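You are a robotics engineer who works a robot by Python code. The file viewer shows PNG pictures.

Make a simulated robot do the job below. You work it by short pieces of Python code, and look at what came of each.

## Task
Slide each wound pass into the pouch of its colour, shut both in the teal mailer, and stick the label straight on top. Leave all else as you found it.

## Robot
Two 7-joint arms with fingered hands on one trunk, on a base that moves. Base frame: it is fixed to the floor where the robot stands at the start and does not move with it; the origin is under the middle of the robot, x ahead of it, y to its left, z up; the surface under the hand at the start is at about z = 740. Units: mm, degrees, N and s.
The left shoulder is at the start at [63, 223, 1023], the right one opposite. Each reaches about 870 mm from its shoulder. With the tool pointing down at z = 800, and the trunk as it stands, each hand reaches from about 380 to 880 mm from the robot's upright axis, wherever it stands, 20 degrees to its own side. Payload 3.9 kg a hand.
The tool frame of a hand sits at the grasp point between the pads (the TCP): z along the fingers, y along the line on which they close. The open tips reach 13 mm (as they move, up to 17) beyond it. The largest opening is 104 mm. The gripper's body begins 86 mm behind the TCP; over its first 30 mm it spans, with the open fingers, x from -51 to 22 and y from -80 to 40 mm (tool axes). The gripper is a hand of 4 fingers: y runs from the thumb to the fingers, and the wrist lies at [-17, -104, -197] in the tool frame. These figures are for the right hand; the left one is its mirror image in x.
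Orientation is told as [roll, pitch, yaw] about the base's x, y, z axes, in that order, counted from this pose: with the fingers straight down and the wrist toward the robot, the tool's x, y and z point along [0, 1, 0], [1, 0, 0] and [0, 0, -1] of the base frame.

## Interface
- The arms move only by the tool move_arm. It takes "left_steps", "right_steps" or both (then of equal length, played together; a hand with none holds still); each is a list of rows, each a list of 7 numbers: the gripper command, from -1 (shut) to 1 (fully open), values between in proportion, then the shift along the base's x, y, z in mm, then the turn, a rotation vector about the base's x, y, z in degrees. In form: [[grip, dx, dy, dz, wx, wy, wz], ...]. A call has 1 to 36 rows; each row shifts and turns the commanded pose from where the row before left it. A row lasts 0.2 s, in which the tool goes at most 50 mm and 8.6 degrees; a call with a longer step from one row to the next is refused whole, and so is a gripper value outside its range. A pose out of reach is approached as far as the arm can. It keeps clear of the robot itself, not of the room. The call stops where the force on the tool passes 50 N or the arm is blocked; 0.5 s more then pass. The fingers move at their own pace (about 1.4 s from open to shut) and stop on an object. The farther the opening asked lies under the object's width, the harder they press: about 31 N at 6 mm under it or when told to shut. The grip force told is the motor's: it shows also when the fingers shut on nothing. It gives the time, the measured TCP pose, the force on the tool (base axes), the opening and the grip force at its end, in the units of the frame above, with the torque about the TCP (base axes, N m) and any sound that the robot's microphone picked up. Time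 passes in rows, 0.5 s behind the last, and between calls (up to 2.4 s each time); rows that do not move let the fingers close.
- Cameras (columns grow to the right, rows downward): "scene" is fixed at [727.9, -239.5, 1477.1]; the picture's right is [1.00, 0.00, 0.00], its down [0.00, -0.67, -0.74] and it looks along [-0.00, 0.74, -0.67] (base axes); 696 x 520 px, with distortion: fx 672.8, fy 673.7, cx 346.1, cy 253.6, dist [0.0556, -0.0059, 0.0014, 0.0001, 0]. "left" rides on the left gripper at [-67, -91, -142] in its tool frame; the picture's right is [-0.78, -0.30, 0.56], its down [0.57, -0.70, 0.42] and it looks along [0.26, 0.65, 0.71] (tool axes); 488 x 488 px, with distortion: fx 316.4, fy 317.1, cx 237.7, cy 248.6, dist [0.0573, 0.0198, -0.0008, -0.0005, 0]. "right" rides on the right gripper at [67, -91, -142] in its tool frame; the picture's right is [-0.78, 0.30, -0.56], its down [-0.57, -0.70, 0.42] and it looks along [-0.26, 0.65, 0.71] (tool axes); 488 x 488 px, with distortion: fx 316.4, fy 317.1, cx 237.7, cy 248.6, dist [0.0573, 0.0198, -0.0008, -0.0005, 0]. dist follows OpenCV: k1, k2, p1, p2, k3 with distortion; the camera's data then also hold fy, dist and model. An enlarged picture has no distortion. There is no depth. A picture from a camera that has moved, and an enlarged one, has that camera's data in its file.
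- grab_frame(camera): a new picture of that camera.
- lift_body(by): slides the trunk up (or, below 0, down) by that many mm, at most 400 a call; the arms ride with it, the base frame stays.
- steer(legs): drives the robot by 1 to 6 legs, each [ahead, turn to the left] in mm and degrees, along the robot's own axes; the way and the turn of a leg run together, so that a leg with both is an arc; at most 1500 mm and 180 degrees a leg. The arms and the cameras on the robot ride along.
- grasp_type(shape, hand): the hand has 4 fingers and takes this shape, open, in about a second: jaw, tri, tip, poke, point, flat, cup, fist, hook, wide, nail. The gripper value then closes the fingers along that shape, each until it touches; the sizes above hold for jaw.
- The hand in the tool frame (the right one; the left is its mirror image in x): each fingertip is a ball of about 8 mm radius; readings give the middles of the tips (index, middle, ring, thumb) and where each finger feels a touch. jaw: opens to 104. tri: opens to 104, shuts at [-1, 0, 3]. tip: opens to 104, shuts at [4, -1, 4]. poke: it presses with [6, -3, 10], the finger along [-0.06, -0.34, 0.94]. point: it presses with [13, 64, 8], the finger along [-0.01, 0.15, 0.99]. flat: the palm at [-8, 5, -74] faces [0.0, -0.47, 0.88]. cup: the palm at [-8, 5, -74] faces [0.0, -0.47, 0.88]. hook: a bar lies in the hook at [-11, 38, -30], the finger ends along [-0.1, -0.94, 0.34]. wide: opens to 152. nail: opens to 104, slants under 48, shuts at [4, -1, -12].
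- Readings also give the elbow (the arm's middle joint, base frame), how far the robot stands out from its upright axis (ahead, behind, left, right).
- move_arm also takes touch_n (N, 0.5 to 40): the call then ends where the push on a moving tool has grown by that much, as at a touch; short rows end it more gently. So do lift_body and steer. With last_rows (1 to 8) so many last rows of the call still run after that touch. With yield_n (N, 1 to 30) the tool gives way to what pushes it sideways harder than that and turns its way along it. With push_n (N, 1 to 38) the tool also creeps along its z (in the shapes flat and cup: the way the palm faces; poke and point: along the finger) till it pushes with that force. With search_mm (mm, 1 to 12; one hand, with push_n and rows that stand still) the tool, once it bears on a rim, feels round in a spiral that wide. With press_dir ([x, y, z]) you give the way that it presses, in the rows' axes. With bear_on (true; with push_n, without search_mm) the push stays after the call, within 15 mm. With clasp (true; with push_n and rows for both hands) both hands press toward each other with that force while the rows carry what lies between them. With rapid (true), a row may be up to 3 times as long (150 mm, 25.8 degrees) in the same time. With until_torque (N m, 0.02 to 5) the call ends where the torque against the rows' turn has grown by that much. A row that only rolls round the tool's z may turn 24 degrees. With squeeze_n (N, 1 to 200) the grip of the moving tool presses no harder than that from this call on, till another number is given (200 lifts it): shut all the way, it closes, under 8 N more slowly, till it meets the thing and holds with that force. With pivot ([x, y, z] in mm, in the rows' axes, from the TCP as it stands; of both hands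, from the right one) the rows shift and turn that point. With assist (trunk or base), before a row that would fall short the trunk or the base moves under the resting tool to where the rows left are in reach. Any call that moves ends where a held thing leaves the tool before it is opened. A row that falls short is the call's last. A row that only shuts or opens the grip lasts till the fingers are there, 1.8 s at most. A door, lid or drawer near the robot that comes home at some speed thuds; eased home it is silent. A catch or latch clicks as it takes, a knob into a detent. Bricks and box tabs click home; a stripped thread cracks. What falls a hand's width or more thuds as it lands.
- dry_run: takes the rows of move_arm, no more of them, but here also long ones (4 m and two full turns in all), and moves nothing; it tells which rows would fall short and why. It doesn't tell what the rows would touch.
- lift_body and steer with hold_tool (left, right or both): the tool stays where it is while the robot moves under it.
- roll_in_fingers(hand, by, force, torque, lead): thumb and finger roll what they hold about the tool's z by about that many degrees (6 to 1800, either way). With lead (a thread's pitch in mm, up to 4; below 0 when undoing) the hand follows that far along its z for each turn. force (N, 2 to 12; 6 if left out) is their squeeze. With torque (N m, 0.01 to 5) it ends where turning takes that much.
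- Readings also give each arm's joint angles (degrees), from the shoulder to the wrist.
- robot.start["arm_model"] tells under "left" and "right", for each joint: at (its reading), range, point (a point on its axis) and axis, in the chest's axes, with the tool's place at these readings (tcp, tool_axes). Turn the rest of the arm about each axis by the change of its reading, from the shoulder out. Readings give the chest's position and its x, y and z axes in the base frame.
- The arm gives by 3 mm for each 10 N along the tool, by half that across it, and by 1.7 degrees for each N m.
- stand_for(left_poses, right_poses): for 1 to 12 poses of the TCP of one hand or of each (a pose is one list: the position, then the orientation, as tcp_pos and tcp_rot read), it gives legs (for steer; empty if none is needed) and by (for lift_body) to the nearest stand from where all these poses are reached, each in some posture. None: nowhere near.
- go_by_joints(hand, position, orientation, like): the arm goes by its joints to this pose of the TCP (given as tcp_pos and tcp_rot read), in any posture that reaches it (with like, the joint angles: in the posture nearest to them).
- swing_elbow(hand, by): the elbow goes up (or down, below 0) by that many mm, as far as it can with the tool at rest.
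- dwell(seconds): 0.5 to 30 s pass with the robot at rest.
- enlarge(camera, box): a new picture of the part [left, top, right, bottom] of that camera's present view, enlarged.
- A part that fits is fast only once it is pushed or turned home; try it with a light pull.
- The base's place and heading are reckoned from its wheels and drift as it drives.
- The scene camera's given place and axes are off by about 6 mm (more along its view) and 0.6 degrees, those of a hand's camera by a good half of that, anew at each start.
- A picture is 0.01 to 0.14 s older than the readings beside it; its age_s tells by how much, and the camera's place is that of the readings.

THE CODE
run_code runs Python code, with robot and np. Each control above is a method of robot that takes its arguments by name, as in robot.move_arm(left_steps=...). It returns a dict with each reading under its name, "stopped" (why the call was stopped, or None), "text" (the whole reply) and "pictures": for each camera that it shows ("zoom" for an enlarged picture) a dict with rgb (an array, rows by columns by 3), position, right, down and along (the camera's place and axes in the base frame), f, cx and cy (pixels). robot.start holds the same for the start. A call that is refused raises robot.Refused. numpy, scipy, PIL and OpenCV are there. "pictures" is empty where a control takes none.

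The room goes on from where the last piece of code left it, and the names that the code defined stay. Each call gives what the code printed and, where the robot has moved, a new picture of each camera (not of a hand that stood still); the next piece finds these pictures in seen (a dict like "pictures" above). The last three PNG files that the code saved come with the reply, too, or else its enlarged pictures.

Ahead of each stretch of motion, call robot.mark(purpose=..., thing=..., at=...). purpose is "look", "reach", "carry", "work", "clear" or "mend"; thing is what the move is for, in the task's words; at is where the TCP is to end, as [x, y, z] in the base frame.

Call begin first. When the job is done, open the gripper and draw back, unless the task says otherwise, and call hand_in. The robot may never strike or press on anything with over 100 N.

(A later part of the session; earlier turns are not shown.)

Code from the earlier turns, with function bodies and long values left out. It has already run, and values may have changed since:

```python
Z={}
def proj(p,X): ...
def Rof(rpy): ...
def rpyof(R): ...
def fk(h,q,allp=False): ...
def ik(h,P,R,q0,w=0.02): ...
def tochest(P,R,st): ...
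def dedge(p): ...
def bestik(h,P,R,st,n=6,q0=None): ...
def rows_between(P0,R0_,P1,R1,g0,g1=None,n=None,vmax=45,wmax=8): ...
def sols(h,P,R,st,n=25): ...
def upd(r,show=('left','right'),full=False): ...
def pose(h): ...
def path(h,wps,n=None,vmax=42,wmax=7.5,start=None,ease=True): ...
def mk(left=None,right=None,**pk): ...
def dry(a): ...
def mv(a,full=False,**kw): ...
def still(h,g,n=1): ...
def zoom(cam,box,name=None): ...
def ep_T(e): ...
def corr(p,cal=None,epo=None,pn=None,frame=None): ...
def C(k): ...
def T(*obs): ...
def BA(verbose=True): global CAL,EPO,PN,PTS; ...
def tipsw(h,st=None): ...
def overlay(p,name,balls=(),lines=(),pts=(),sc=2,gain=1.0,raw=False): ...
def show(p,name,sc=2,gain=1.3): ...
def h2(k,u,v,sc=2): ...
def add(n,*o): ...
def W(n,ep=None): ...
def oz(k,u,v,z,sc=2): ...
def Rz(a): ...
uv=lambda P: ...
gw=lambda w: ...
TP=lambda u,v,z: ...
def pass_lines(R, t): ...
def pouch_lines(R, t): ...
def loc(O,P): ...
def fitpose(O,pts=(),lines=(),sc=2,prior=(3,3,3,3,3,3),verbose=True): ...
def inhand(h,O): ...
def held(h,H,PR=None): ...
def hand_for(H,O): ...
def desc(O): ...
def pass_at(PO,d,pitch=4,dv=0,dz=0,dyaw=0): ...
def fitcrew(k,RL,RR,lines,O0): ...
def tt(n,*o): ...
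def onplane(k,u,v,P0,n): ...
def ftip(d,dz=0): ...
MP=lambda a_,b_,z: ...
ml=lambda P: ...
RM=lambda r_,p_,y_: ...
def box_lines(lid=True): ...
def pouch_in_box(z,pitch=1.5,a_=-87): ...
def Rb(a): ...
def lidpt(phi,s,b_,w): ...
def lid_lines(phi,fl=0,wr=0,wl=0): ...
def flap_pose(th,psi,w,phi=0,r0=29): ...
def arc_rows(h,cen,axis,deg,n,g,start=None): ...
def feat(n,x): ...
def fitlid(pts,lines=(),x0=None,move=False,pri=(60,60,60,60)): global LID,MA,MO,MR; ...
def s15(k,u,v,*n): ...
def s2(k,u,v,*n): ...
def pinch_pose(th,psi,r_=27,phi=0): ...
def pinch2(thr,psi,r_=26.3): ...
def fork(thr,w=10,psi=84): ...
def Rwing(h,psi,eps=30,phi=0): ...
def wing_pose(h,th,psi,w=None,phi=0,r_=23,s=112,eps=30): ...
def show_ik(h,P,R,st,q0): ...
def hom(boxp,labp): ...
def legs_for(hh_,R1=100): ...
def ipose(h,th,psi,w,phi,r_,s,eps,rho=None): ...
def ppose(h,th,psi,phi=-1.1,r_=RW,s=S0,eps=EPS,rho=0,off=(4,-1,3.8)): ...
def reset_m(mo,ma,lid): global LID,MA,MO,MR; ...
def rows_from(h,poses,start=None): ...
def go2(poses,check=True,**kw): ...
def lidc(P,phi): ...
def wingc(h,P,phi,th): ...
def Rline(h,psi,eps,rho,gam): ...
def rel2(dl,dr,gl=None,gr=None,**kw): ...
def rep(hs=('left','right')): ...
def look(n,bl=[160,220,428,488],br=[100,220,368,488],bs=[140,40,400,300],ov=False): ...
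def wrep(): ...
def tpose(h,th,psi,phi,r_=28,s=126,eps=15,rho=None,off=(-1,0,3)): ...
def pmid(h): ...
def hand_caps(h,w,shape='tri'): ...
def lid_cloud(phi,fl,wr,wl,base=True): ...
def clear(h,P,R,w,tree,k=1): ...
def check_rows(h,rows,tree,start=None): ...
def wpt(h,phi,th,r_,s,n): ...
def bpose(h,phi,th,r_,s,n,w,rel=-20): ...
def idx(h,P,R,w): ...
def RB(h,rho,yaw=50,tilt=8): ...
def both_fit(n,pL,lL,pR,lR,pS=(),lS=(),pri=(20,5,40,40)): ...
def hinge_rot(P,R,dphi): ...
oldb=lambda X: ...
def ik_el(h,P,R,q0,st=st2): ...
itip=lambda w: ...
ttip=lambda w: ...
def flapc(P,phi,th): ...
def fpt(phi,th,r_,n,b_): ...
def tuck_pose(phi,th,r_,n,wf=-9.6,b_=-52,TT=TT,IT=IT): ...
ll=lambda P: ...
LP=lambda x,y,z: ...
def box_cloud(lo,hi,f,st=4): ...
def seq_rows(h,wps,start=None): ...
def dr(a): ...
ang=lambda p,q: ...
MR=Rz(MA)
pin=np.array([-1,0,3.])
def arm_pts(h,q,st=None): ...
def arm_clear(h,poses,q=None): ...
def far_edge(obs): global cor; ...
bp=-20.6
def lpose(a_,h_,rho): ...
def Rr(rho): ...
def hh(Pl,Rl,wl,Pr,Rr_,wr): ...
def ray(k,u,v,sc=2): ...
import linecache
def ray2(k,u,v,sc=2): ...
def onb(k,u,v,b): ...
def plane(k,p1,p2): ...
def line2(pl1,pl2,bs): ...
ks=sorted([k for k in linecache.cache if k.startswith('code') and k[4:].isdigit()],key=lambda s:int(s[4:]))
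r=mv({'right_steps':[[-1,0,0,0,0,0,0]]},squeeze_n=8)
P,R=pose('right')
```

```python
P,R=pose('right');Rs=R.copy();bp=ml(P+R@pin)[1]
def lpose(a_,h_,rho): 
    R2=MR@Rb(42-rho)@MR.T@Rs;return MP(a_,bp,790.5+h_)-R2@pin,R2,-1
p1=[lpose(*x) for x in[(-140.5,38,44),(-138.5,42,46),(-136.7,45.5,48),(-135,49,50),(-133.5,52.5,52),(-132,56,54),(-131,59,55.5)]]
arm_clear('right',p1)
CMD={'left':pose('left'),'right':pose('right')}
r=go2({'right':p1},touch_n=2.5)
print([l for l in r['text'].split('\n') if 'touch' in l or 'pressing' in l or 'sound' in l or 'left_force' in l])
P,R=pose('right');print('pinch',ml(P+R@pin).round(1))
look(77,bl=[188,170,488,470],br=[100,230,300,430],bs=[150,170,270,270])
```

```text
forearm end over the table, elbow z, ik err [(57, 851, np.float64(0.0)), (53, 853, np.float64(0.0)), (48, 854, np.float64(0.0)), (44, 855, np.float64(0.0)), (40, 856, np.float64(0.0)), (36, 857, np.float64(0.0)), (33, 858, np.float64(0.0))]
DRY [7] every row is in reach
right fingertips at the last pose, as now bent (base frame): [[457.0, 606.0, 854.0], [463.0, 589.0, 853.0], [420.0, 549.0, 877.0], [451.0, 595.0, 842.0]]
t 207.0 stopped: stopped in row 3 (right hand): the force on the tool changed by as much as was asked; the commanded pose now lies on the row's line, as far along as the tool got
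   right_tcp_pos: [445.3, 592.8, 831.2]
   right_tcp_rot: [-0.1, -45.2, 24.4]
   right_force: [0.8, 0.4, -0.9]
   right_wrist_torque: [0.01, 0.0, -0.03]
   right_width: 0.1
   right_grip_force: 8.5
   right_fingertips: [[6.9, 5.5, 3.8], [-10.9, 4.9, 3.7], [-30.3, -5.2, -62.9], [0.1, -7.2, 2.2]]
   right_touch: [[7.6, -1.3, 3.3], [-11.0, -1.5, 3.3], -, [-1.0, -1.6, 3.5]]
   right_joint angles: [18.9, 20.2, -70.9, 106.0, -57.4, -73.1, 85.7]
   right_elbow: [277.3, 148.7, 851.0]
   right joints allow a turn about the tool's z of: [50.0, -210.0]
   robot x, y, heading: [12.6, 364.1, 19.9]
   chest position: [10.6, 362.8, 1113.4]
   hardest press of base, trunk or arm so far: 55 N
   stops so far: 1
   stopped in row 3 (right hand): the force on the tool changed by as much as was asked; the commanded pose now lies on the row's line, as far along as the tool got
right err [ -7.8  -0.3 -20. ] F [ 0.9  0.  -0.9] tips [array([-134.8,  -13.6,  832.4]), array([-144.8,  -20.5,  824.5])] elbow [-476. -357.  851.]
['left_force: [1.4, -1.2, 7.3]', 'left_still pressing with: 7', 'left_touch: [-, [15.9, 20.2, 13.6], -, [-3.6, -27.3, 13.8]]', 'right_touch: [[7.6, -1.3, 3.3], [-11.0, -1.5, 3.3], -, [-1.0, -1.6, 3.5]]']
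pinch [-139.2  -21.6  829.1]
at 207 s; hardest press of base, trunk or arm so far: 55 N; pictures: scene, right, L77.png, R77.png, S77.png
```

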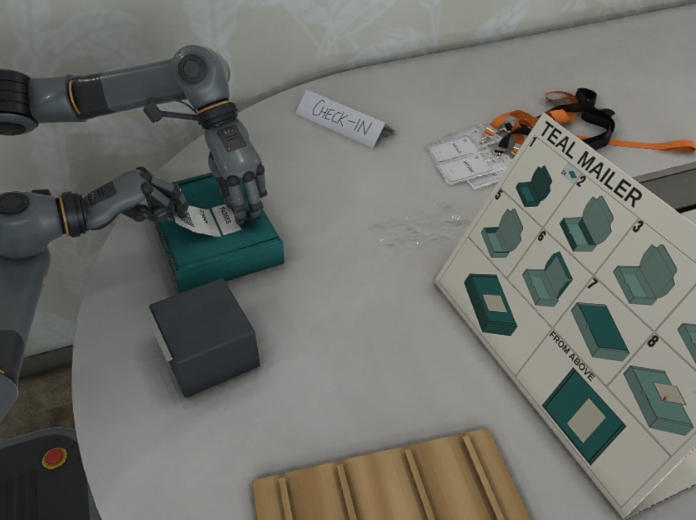

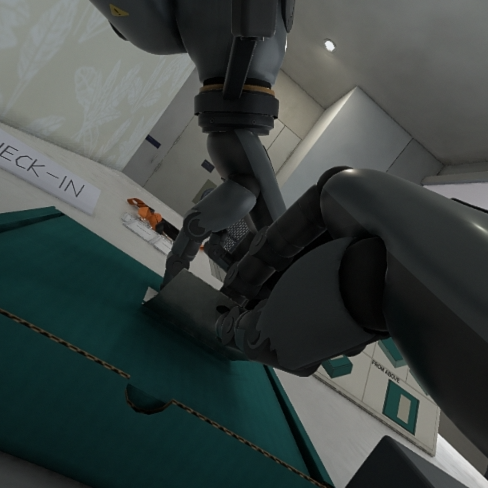

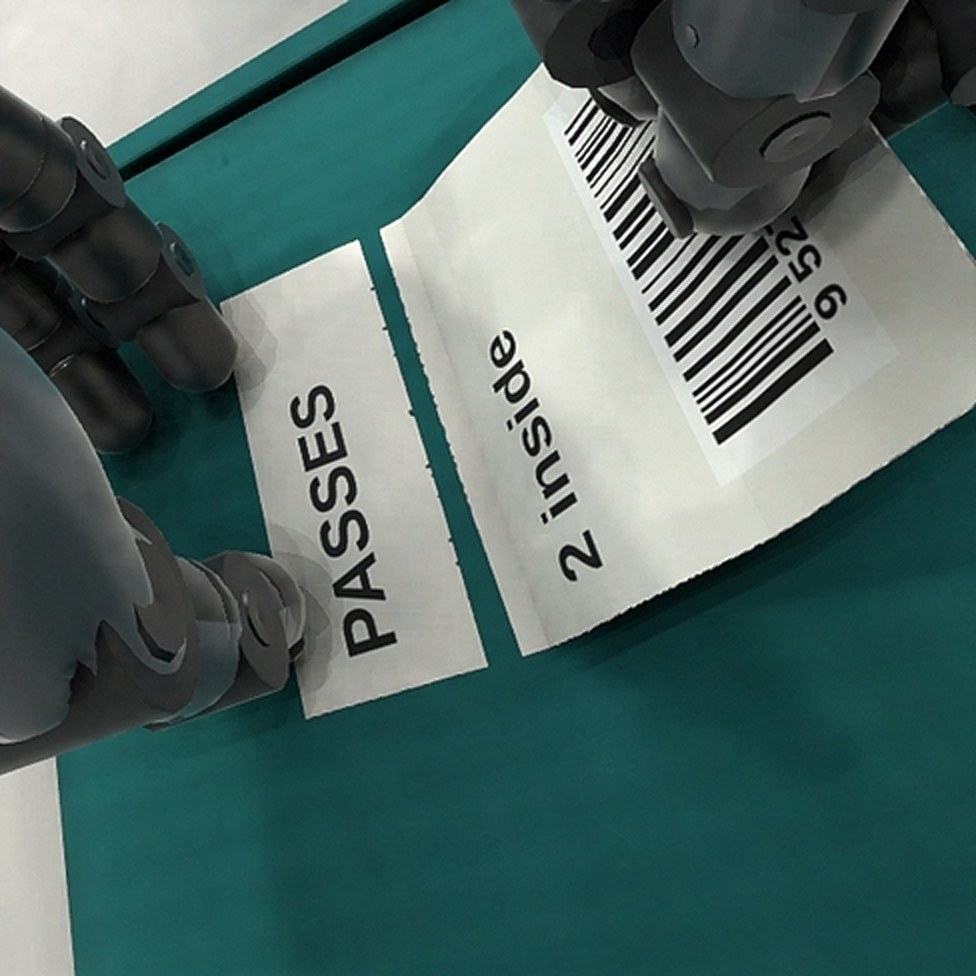

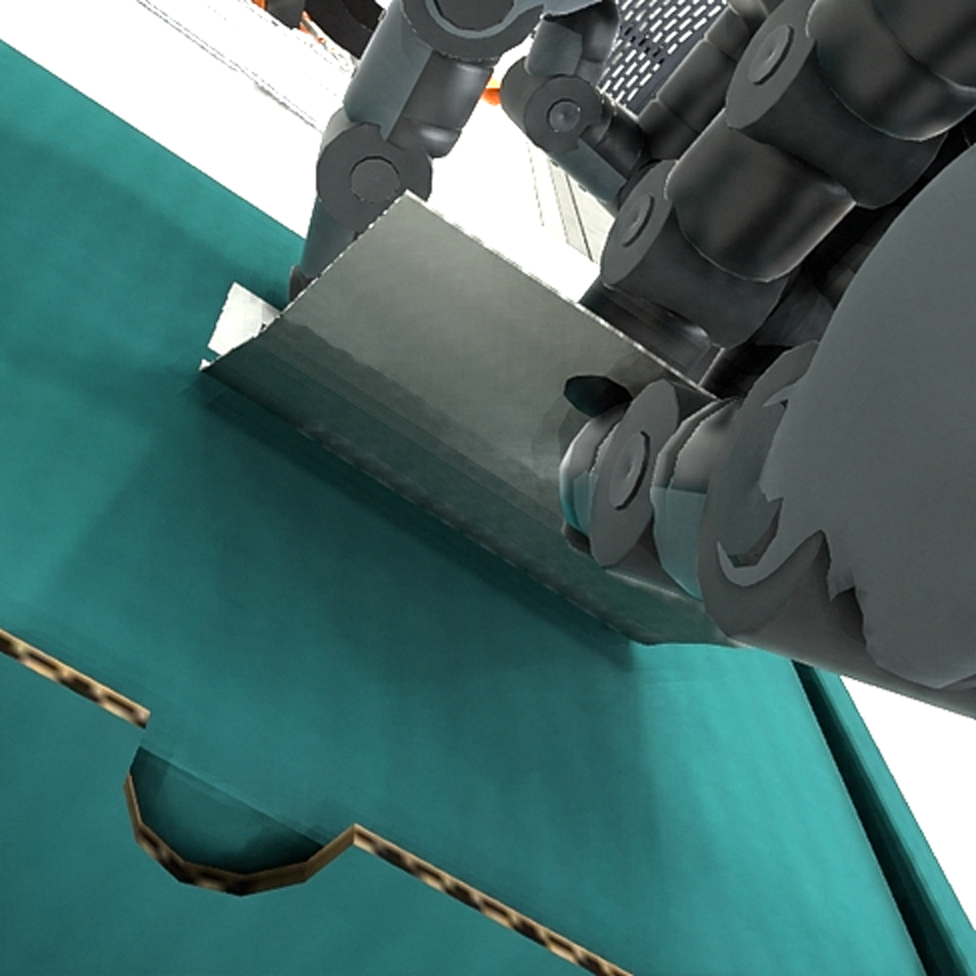

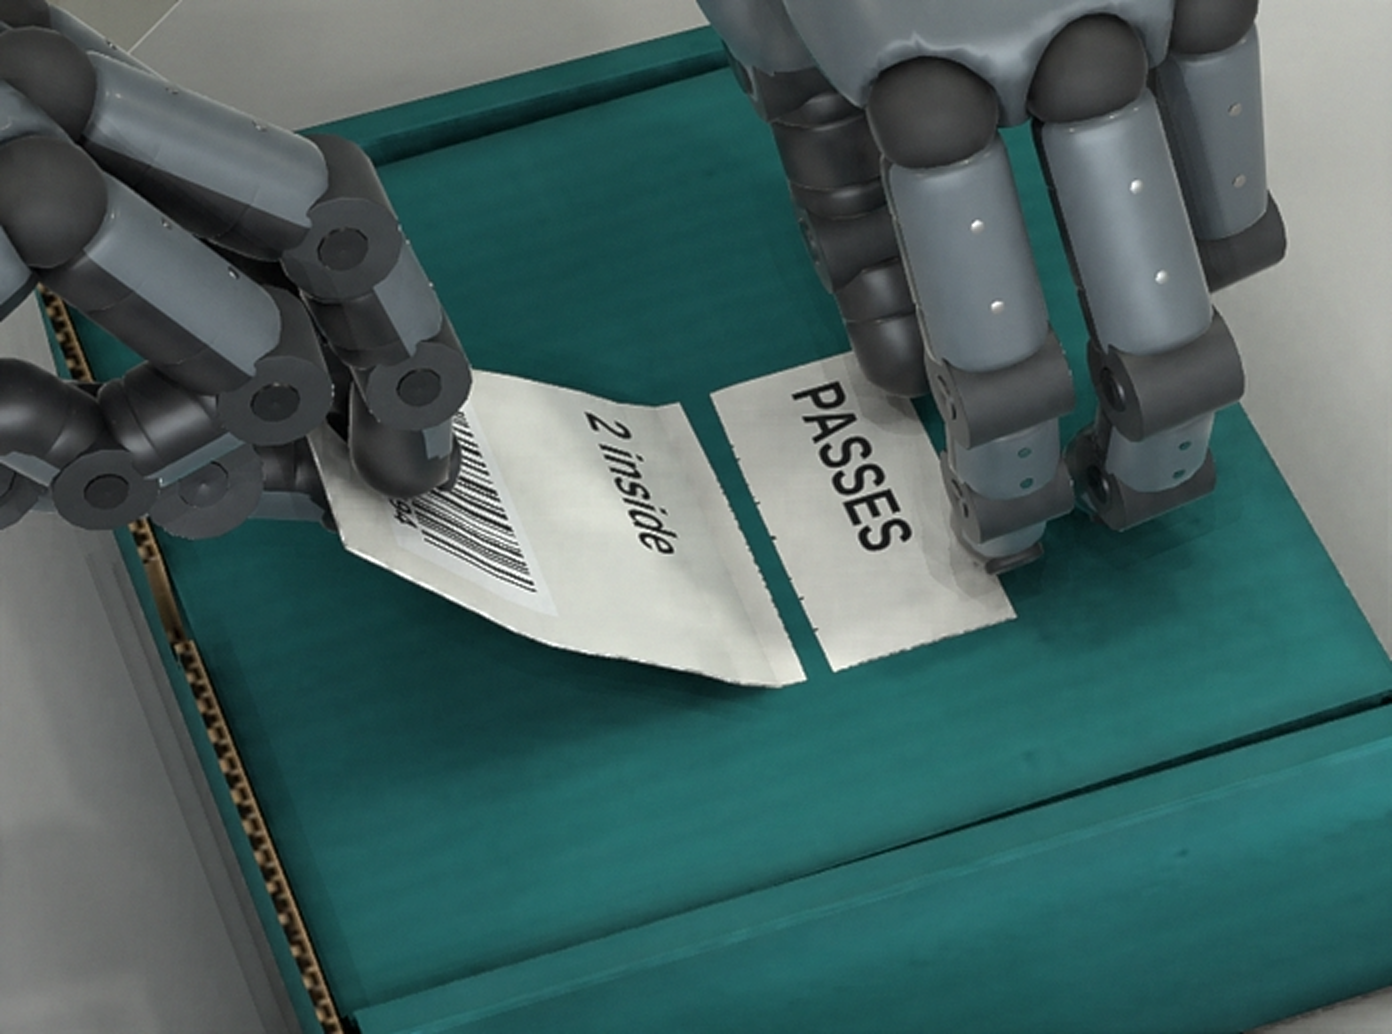

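```python
robot.mark(purpose='mend',thing='label',at=lpose(-129,62,53)[0].round().tolist())
r=rel2([[0,0,0]]*2,None,push_n=15,bear_on=True)
p1=[lpose(*x) for x in[(-135.8,42.5,45),(-132.5,46,45),(-131,49,46),(-130.5,52,47.5),(-130,55,49),(-129.5,58.5,51),(-129,62,53)]]
CMD={'left':pose('left'),'right':pose('right')}
r=go2({'right':p1},check=False,touch_n=7)
print([l for l in r['text'].split('\n') if 'touch' in l or 'pressing' in l or 'sound' in l or 'left_force' in l or 'heard' in l])
P,R=pose('right');print('pinch',ml(P+R@pin).round(1))
look(78,bl=[188,170,488,470],br=[100,230,300,430],bs=[150,170,270,270])
```

```text
t 207.8 stopped: None
   left_tcp_pos: [532.7, 630.5, 804.0]
   left_tcp_rot: [-0.2, -0.1, -55.7]
   left_force: [-0.9, 0.0, 13.7]
   left_mean force: [-0.86, 0.25, 12.33]
   left_still pressing with: 15
   left_wrist_torque: [0.1, 0.21, -0.02]
   left_width: 32.1
   left_grip_force: 0.1
   left_fingertips: [[-8.3, 23.1, 3.8], [10.8, 22.6, 3.3], [29.1, -7.3, -52.7], [-0.1, -24.5, 3.3]]
   left_touch: [[-11.8, 23.4, 12.8], [16.2, 20.0, 12.1], -, [-4.6, -27.7, 13.3]]
   left_joint angles: [36.4, 28.1, -19.6, 74.6, -111.9, 79.4, 124.8]
   left_elbow: [159.6, 764.8, 927.6]
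   left joints allow a turn about the tool's z of: [100.0, -50.0]
   robot x, y, heading: [12.6, 364.1, 19.9]
   chest position: [9.0, 362.8, 1113.2]
   hardest press of base, trunk or arm so far: 55 N
   stops so far: 1
left TCP [-46.1 -21.8 804. ] F [-0.8  0.4 13.7] tips [array([-50.2, -46.1, 800.3]), array([-50.6,   2.2, 800.7])] elbow [-332.  253.  928.]
t 210.5 stopped: None
   right_tcp_pos: [454.9, 596.2, 855.2]
   right_tcp_rot: [-0.3, -53.1, 24.3]
   right_force: [0.4, -0.2, -0.9]
   right_wrist_torque: [0.0, 0.02, 0.02]
   right_width: 0.1
   right_grip_force: 8.3
   right_fingertips: [[6.9, 5.5, 3.8], [-10.9, 4.9, 3.7], [-30.4, -4.0, -64.0], [0.1, -7.2, 2.2]]
   right_touch: [[7.1, -1.4, 3.7], [-10.5, -1.2, 3.2], -, [-0.3, -0.9, 3.6]]
   right_joint angles: [20.8, 20.8, -71.0, 103.9, -64.3, -72.3, 90.1]
   right_elbow: [285.0, 151.3, 855.8]
   right joints allow a turn about the tool's z of: [50.0, -200.0]
   robot x, y, heading: [12.6, 364.1, 19.9]
   chest position: [9.1, 362.9, 1113.1]
   hardest press of base, trunk or arm so far: 55 N
   stops so far: 1
right err [ 0.2 -1.1  0.9] F [ 0.3 -0.3 -0.9] tips [array([-124.8,  -14.5,  857.3]), array([-133.7,  -21.3,  848.1])] elbow [-468. -358.  856.]
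['left_force: [0.8, 0.7, 13.7]', 'left_still pressing with: 15', 'left_touch: [[-13.6, 21.4, 11.7], [15.1, 19.9, 12.1], -, [-2.8, -24.1, 12.1]]', 'right_touch: [[7.1, -1.4, 3.7], [-10.5, -1.2, 3.2], -, [-0.3, -0.9, 3.6]]']
pinch [-128.8  -22.4  853.4]
at 210 s; hardest press of base, trunk or arm so far: 55 N; pictures: scene, right, L78.png, R78.png, S78.png
```

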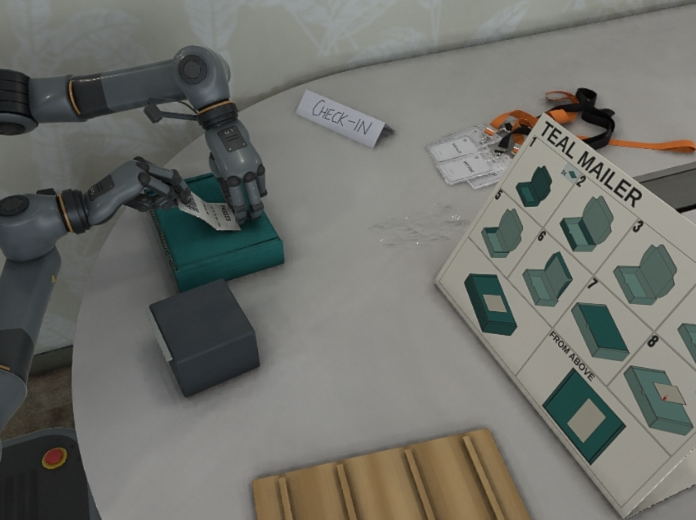

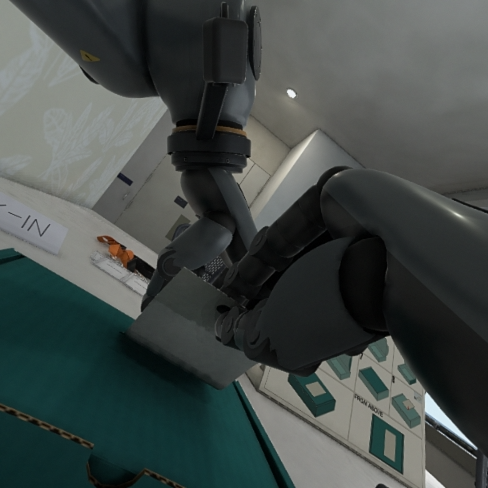

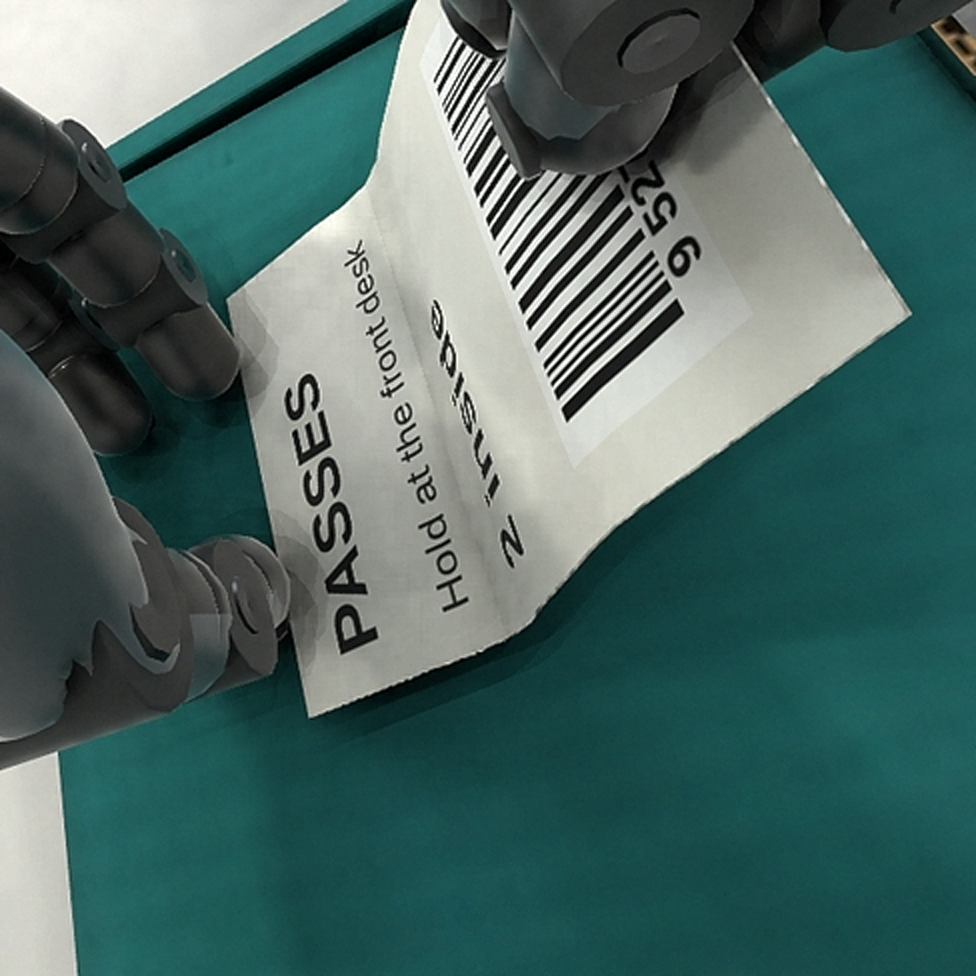

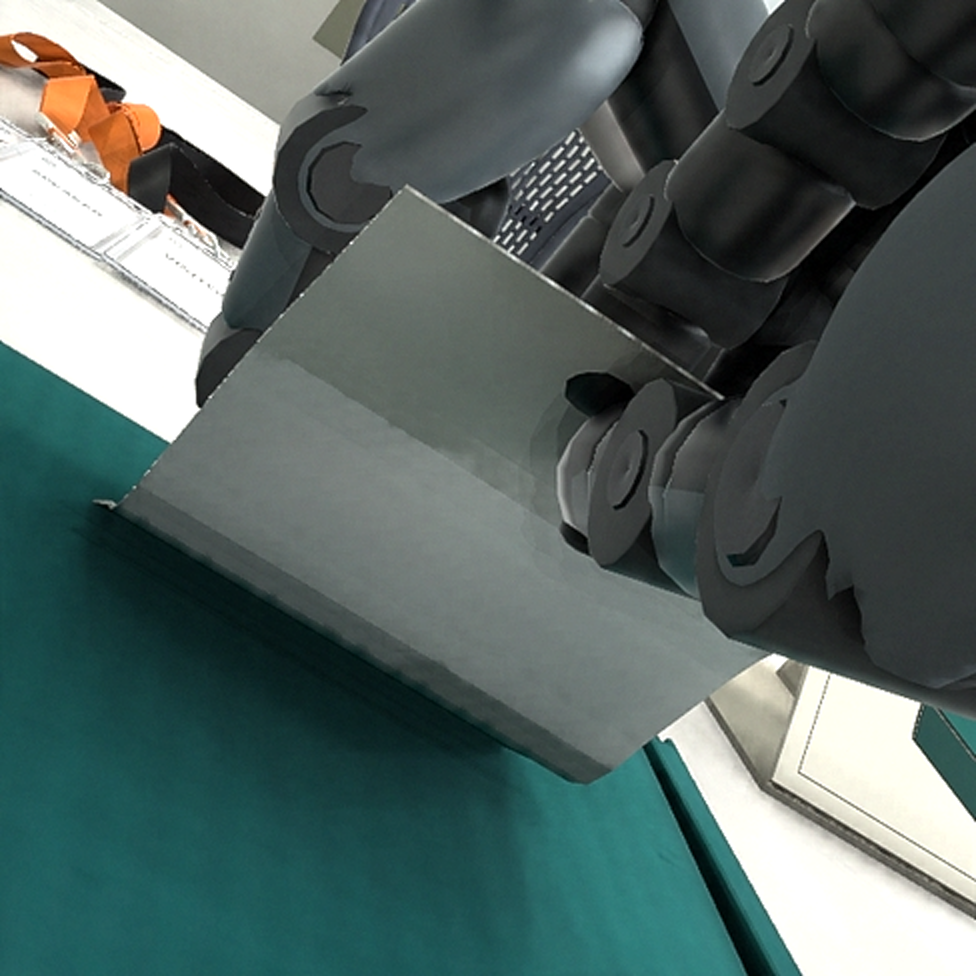

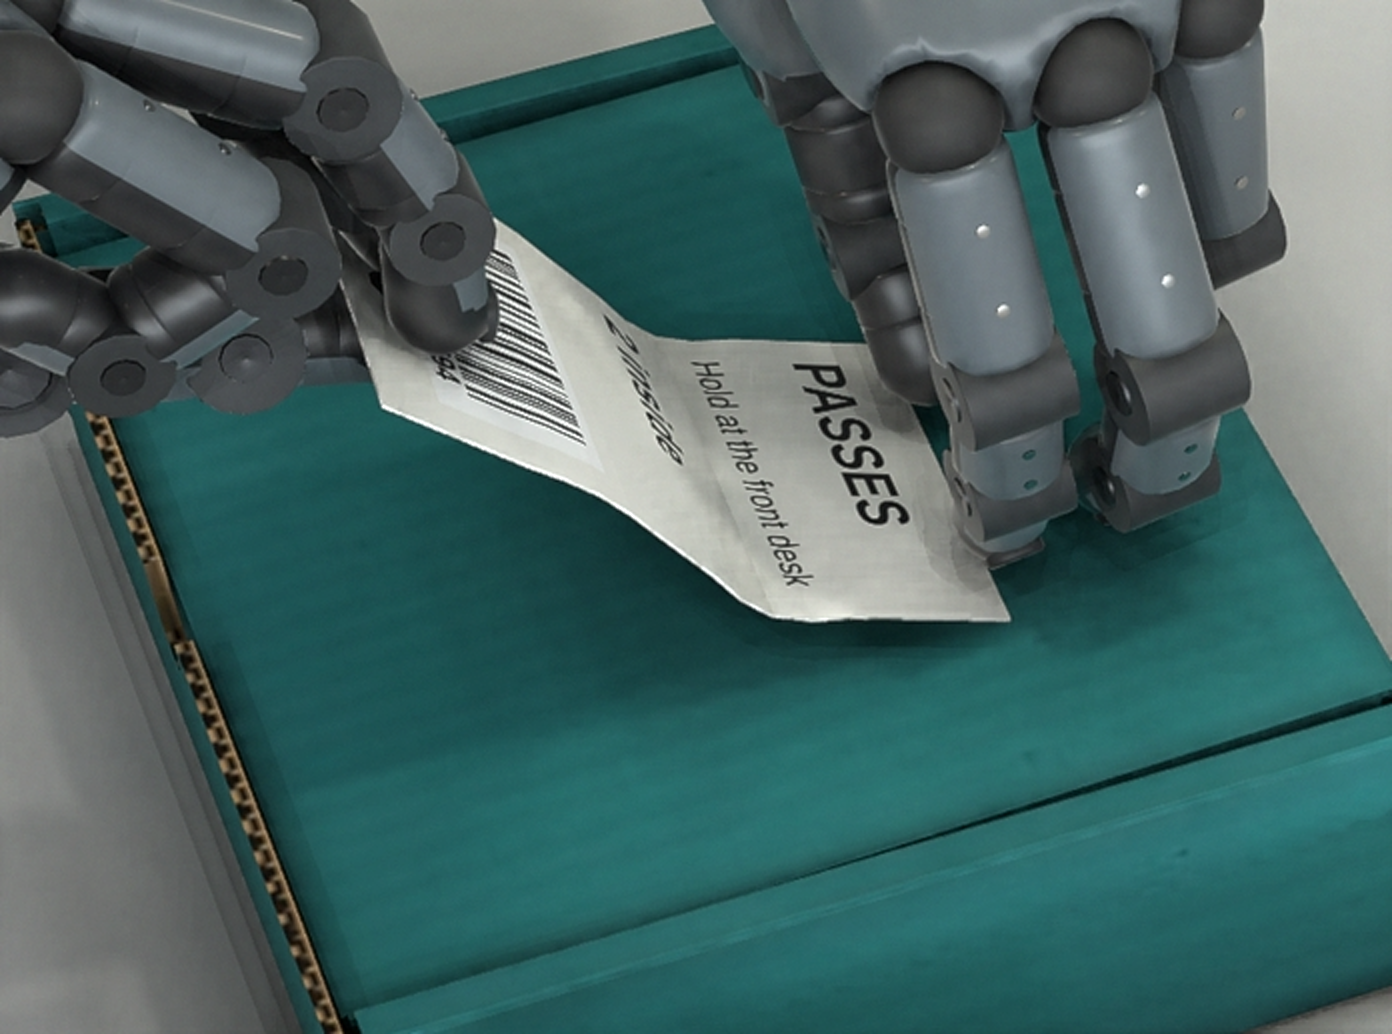

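```python
robot.mark(purpose='mend',thing='label',at=lpose(-122,74,58)[0].round().tolist())
p1=[lpose(*x) for x in[(-127.5,66,54.5),(-125.5,70,56),(-123.5,74,57.5),(-122,77,58.5)]]
arm_clear('right',p1)
CMD={'left':pose('left'),'right':pose('right')}
r=go2({'right':p1},check=False,touch_n=7)
print([l for l in r['text'].split('\n') if 'touch' in l or 'pressing' in l or 'sound' in l or 'left_force' in l or 'heard' in l])
P,R=pose('right');print('pinch',ml(P+R@pin).round(1))
look(79,bl=[188,170,488,470],br=[80,250,300,470],bs=[150,160,270,260])
```

```text
forearm end over the table, elbow z, ik err [(44, 857, np.float64(0.0)), (42, 858, np.float64(0.0)), (40, 859, np.float64(0.0)), (39, 860, np.float64(0.0))]
t 211.8 stopped: None
   right_tcp_pos: [460.0, 601.7, 868.9]
   right_tcp_rot: [-0.2, -58.2, 24.3]
   right_force: [0.3, -0.3, 0.1]
   right_wrist_torque: [-0.01, 0.0, -0.01]
   right_width: 0.1
   right_grip_force: 8.2
   right_fingertips: [[6.9, 5.5, 3.8], [-11.0, 4.8, 3.0], [-30.4, -4.0, -64.0], [0.1, -7.2, 2.2]]
   right_touch: [[6.4, -0.3, 2.8], [-10.9, -1.3, 3.1], -, [-0.1, -0.2, 2.8]]
   right_joint angles: [22.3, 20.9, -71.1, 101.9, -68.9, -72.3, 93.5]
   right_elbow: [297.0, 153.1, 858.7]
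   right joints allow a turn about the tool's z of: [50.0, -200.0]
   robot x, y, heading: [12.6, 364.1, 19.9]
   chest position: [9.0, 362.6, 1113.1]
   hardest press of base, trunk or arm so far: 55 N
   stops so far: 1
right err [ 0.3  1.9 -0.2] F [ 0.2 -0.4  0.1] tips [array([-118.1,  -11.5,  871.6]), array([-126.2,  -18.4,  861.6])] elbow [-456. -361.  859.]
['left_force: [1.8, 0.2, 15.0]', 'left_still pressing with: 15', 'left_touch: [[-10.1, 23.9, 13.2], [15.8, 19.3, 11.5], -, [-2.9, -25.4, 13.1]]', 'right_touch: [[6.4, -0.3, 2.8], [-10.9, -1.3, 3.1], -, [-0.1, -0.2, 2.8]]']
pinch [-121.7  -19.4  867.3]
at 212 s; hardest press of base, trunk or arm so far: 55 N; pictures: scene, right, L79.png, R79.png, S79.png
```

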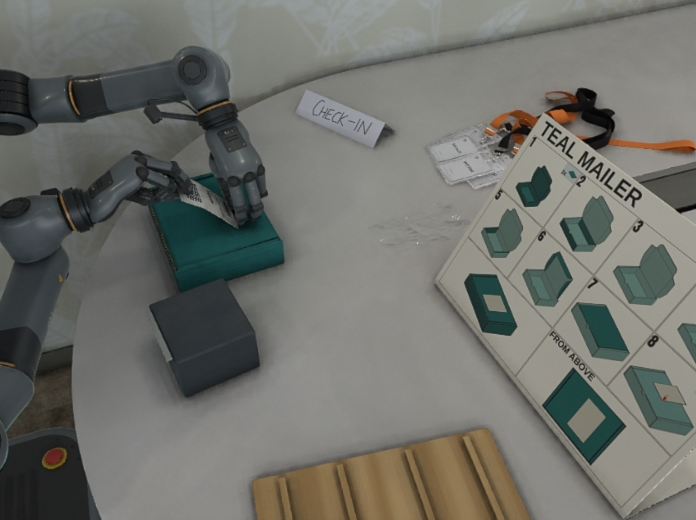

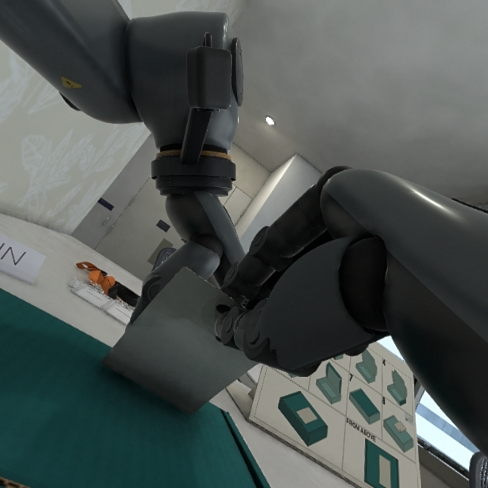

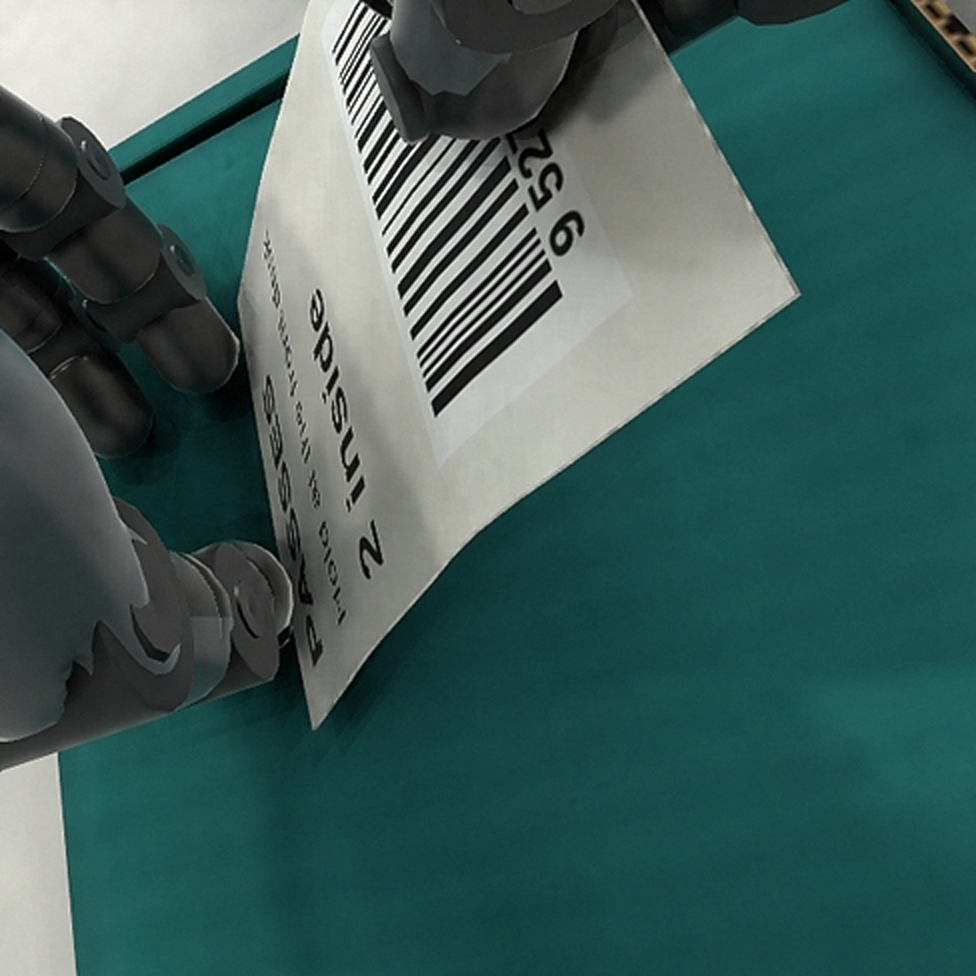

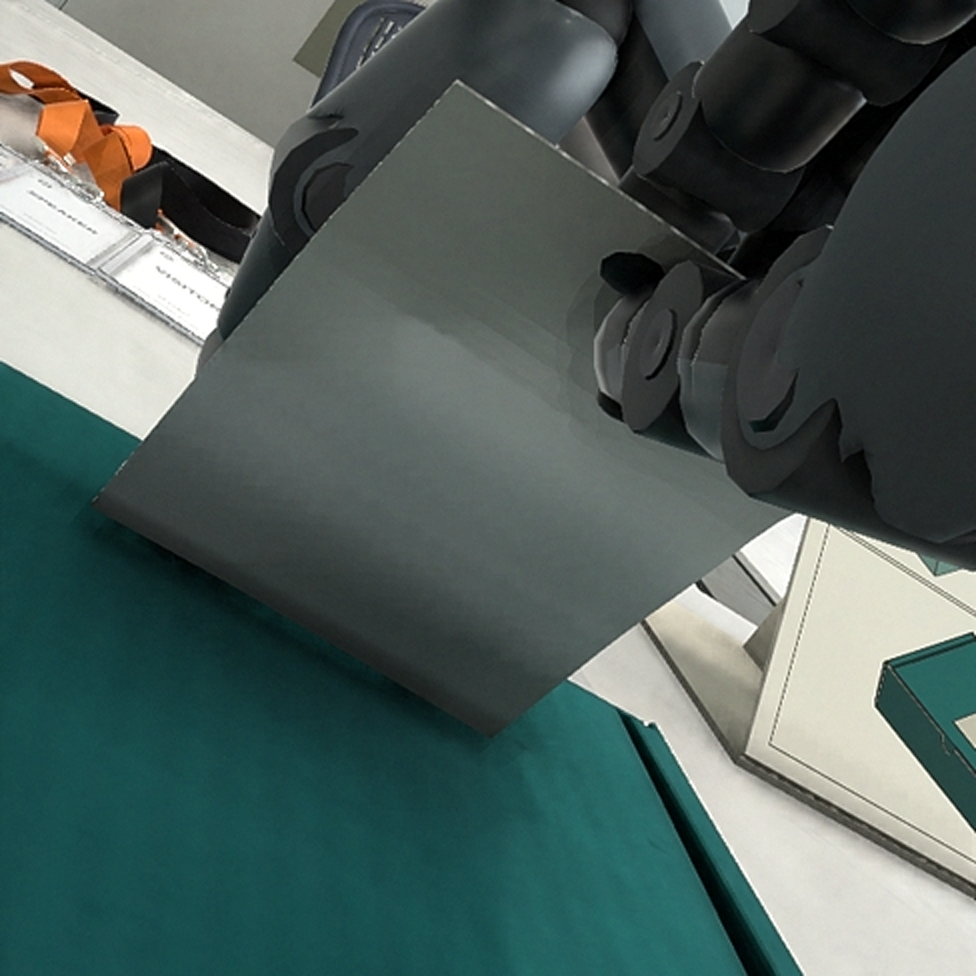

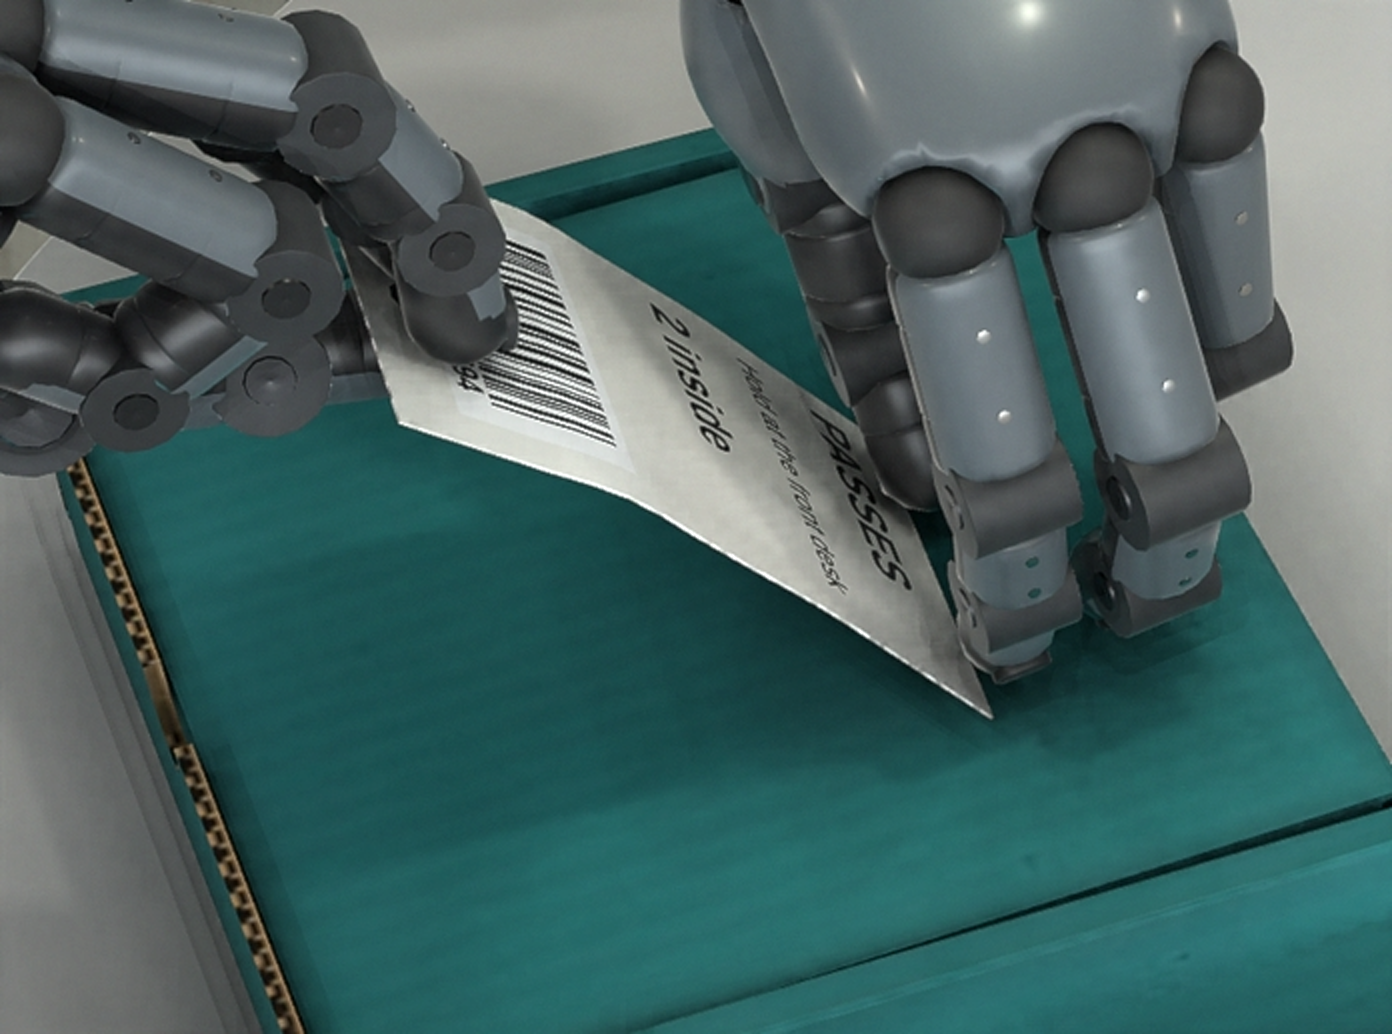

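```python
far_edge(dict(D=[('L79',313,730),('R79',94,502)],C=[('S79',992,718),('R79',494,736)]))
print('on lid',ml(oz('L79',313,730,789.5)).round(1),ml(oz('S79',992,718,789.5)).round(1))
Z['S80']=zoom('scene',[140,160,300,300]);show(Z['S80'],'S80.png',2,1.5)
Z['L80']=zoom('left',[150,100,488,488]);show(Z['L80'],'L80.png',2,1.6)
```

```text
D [-51.9  17.3 789.9] [0. 0.]
C [-55.9 -58.6 788.9] [0.1 0.1]
far edge [ 3.9 75.9  1. ] 76.01464493657228 yaw -2.9755055199268856 roll 0.7889331155389694
on lid [-51.7  17.2 789.5] [-56.  -59.3 789.5]
at 212 s; hardest press of base, trunk or arm so far: 55 N; pictures: S80.png, L80.png
```

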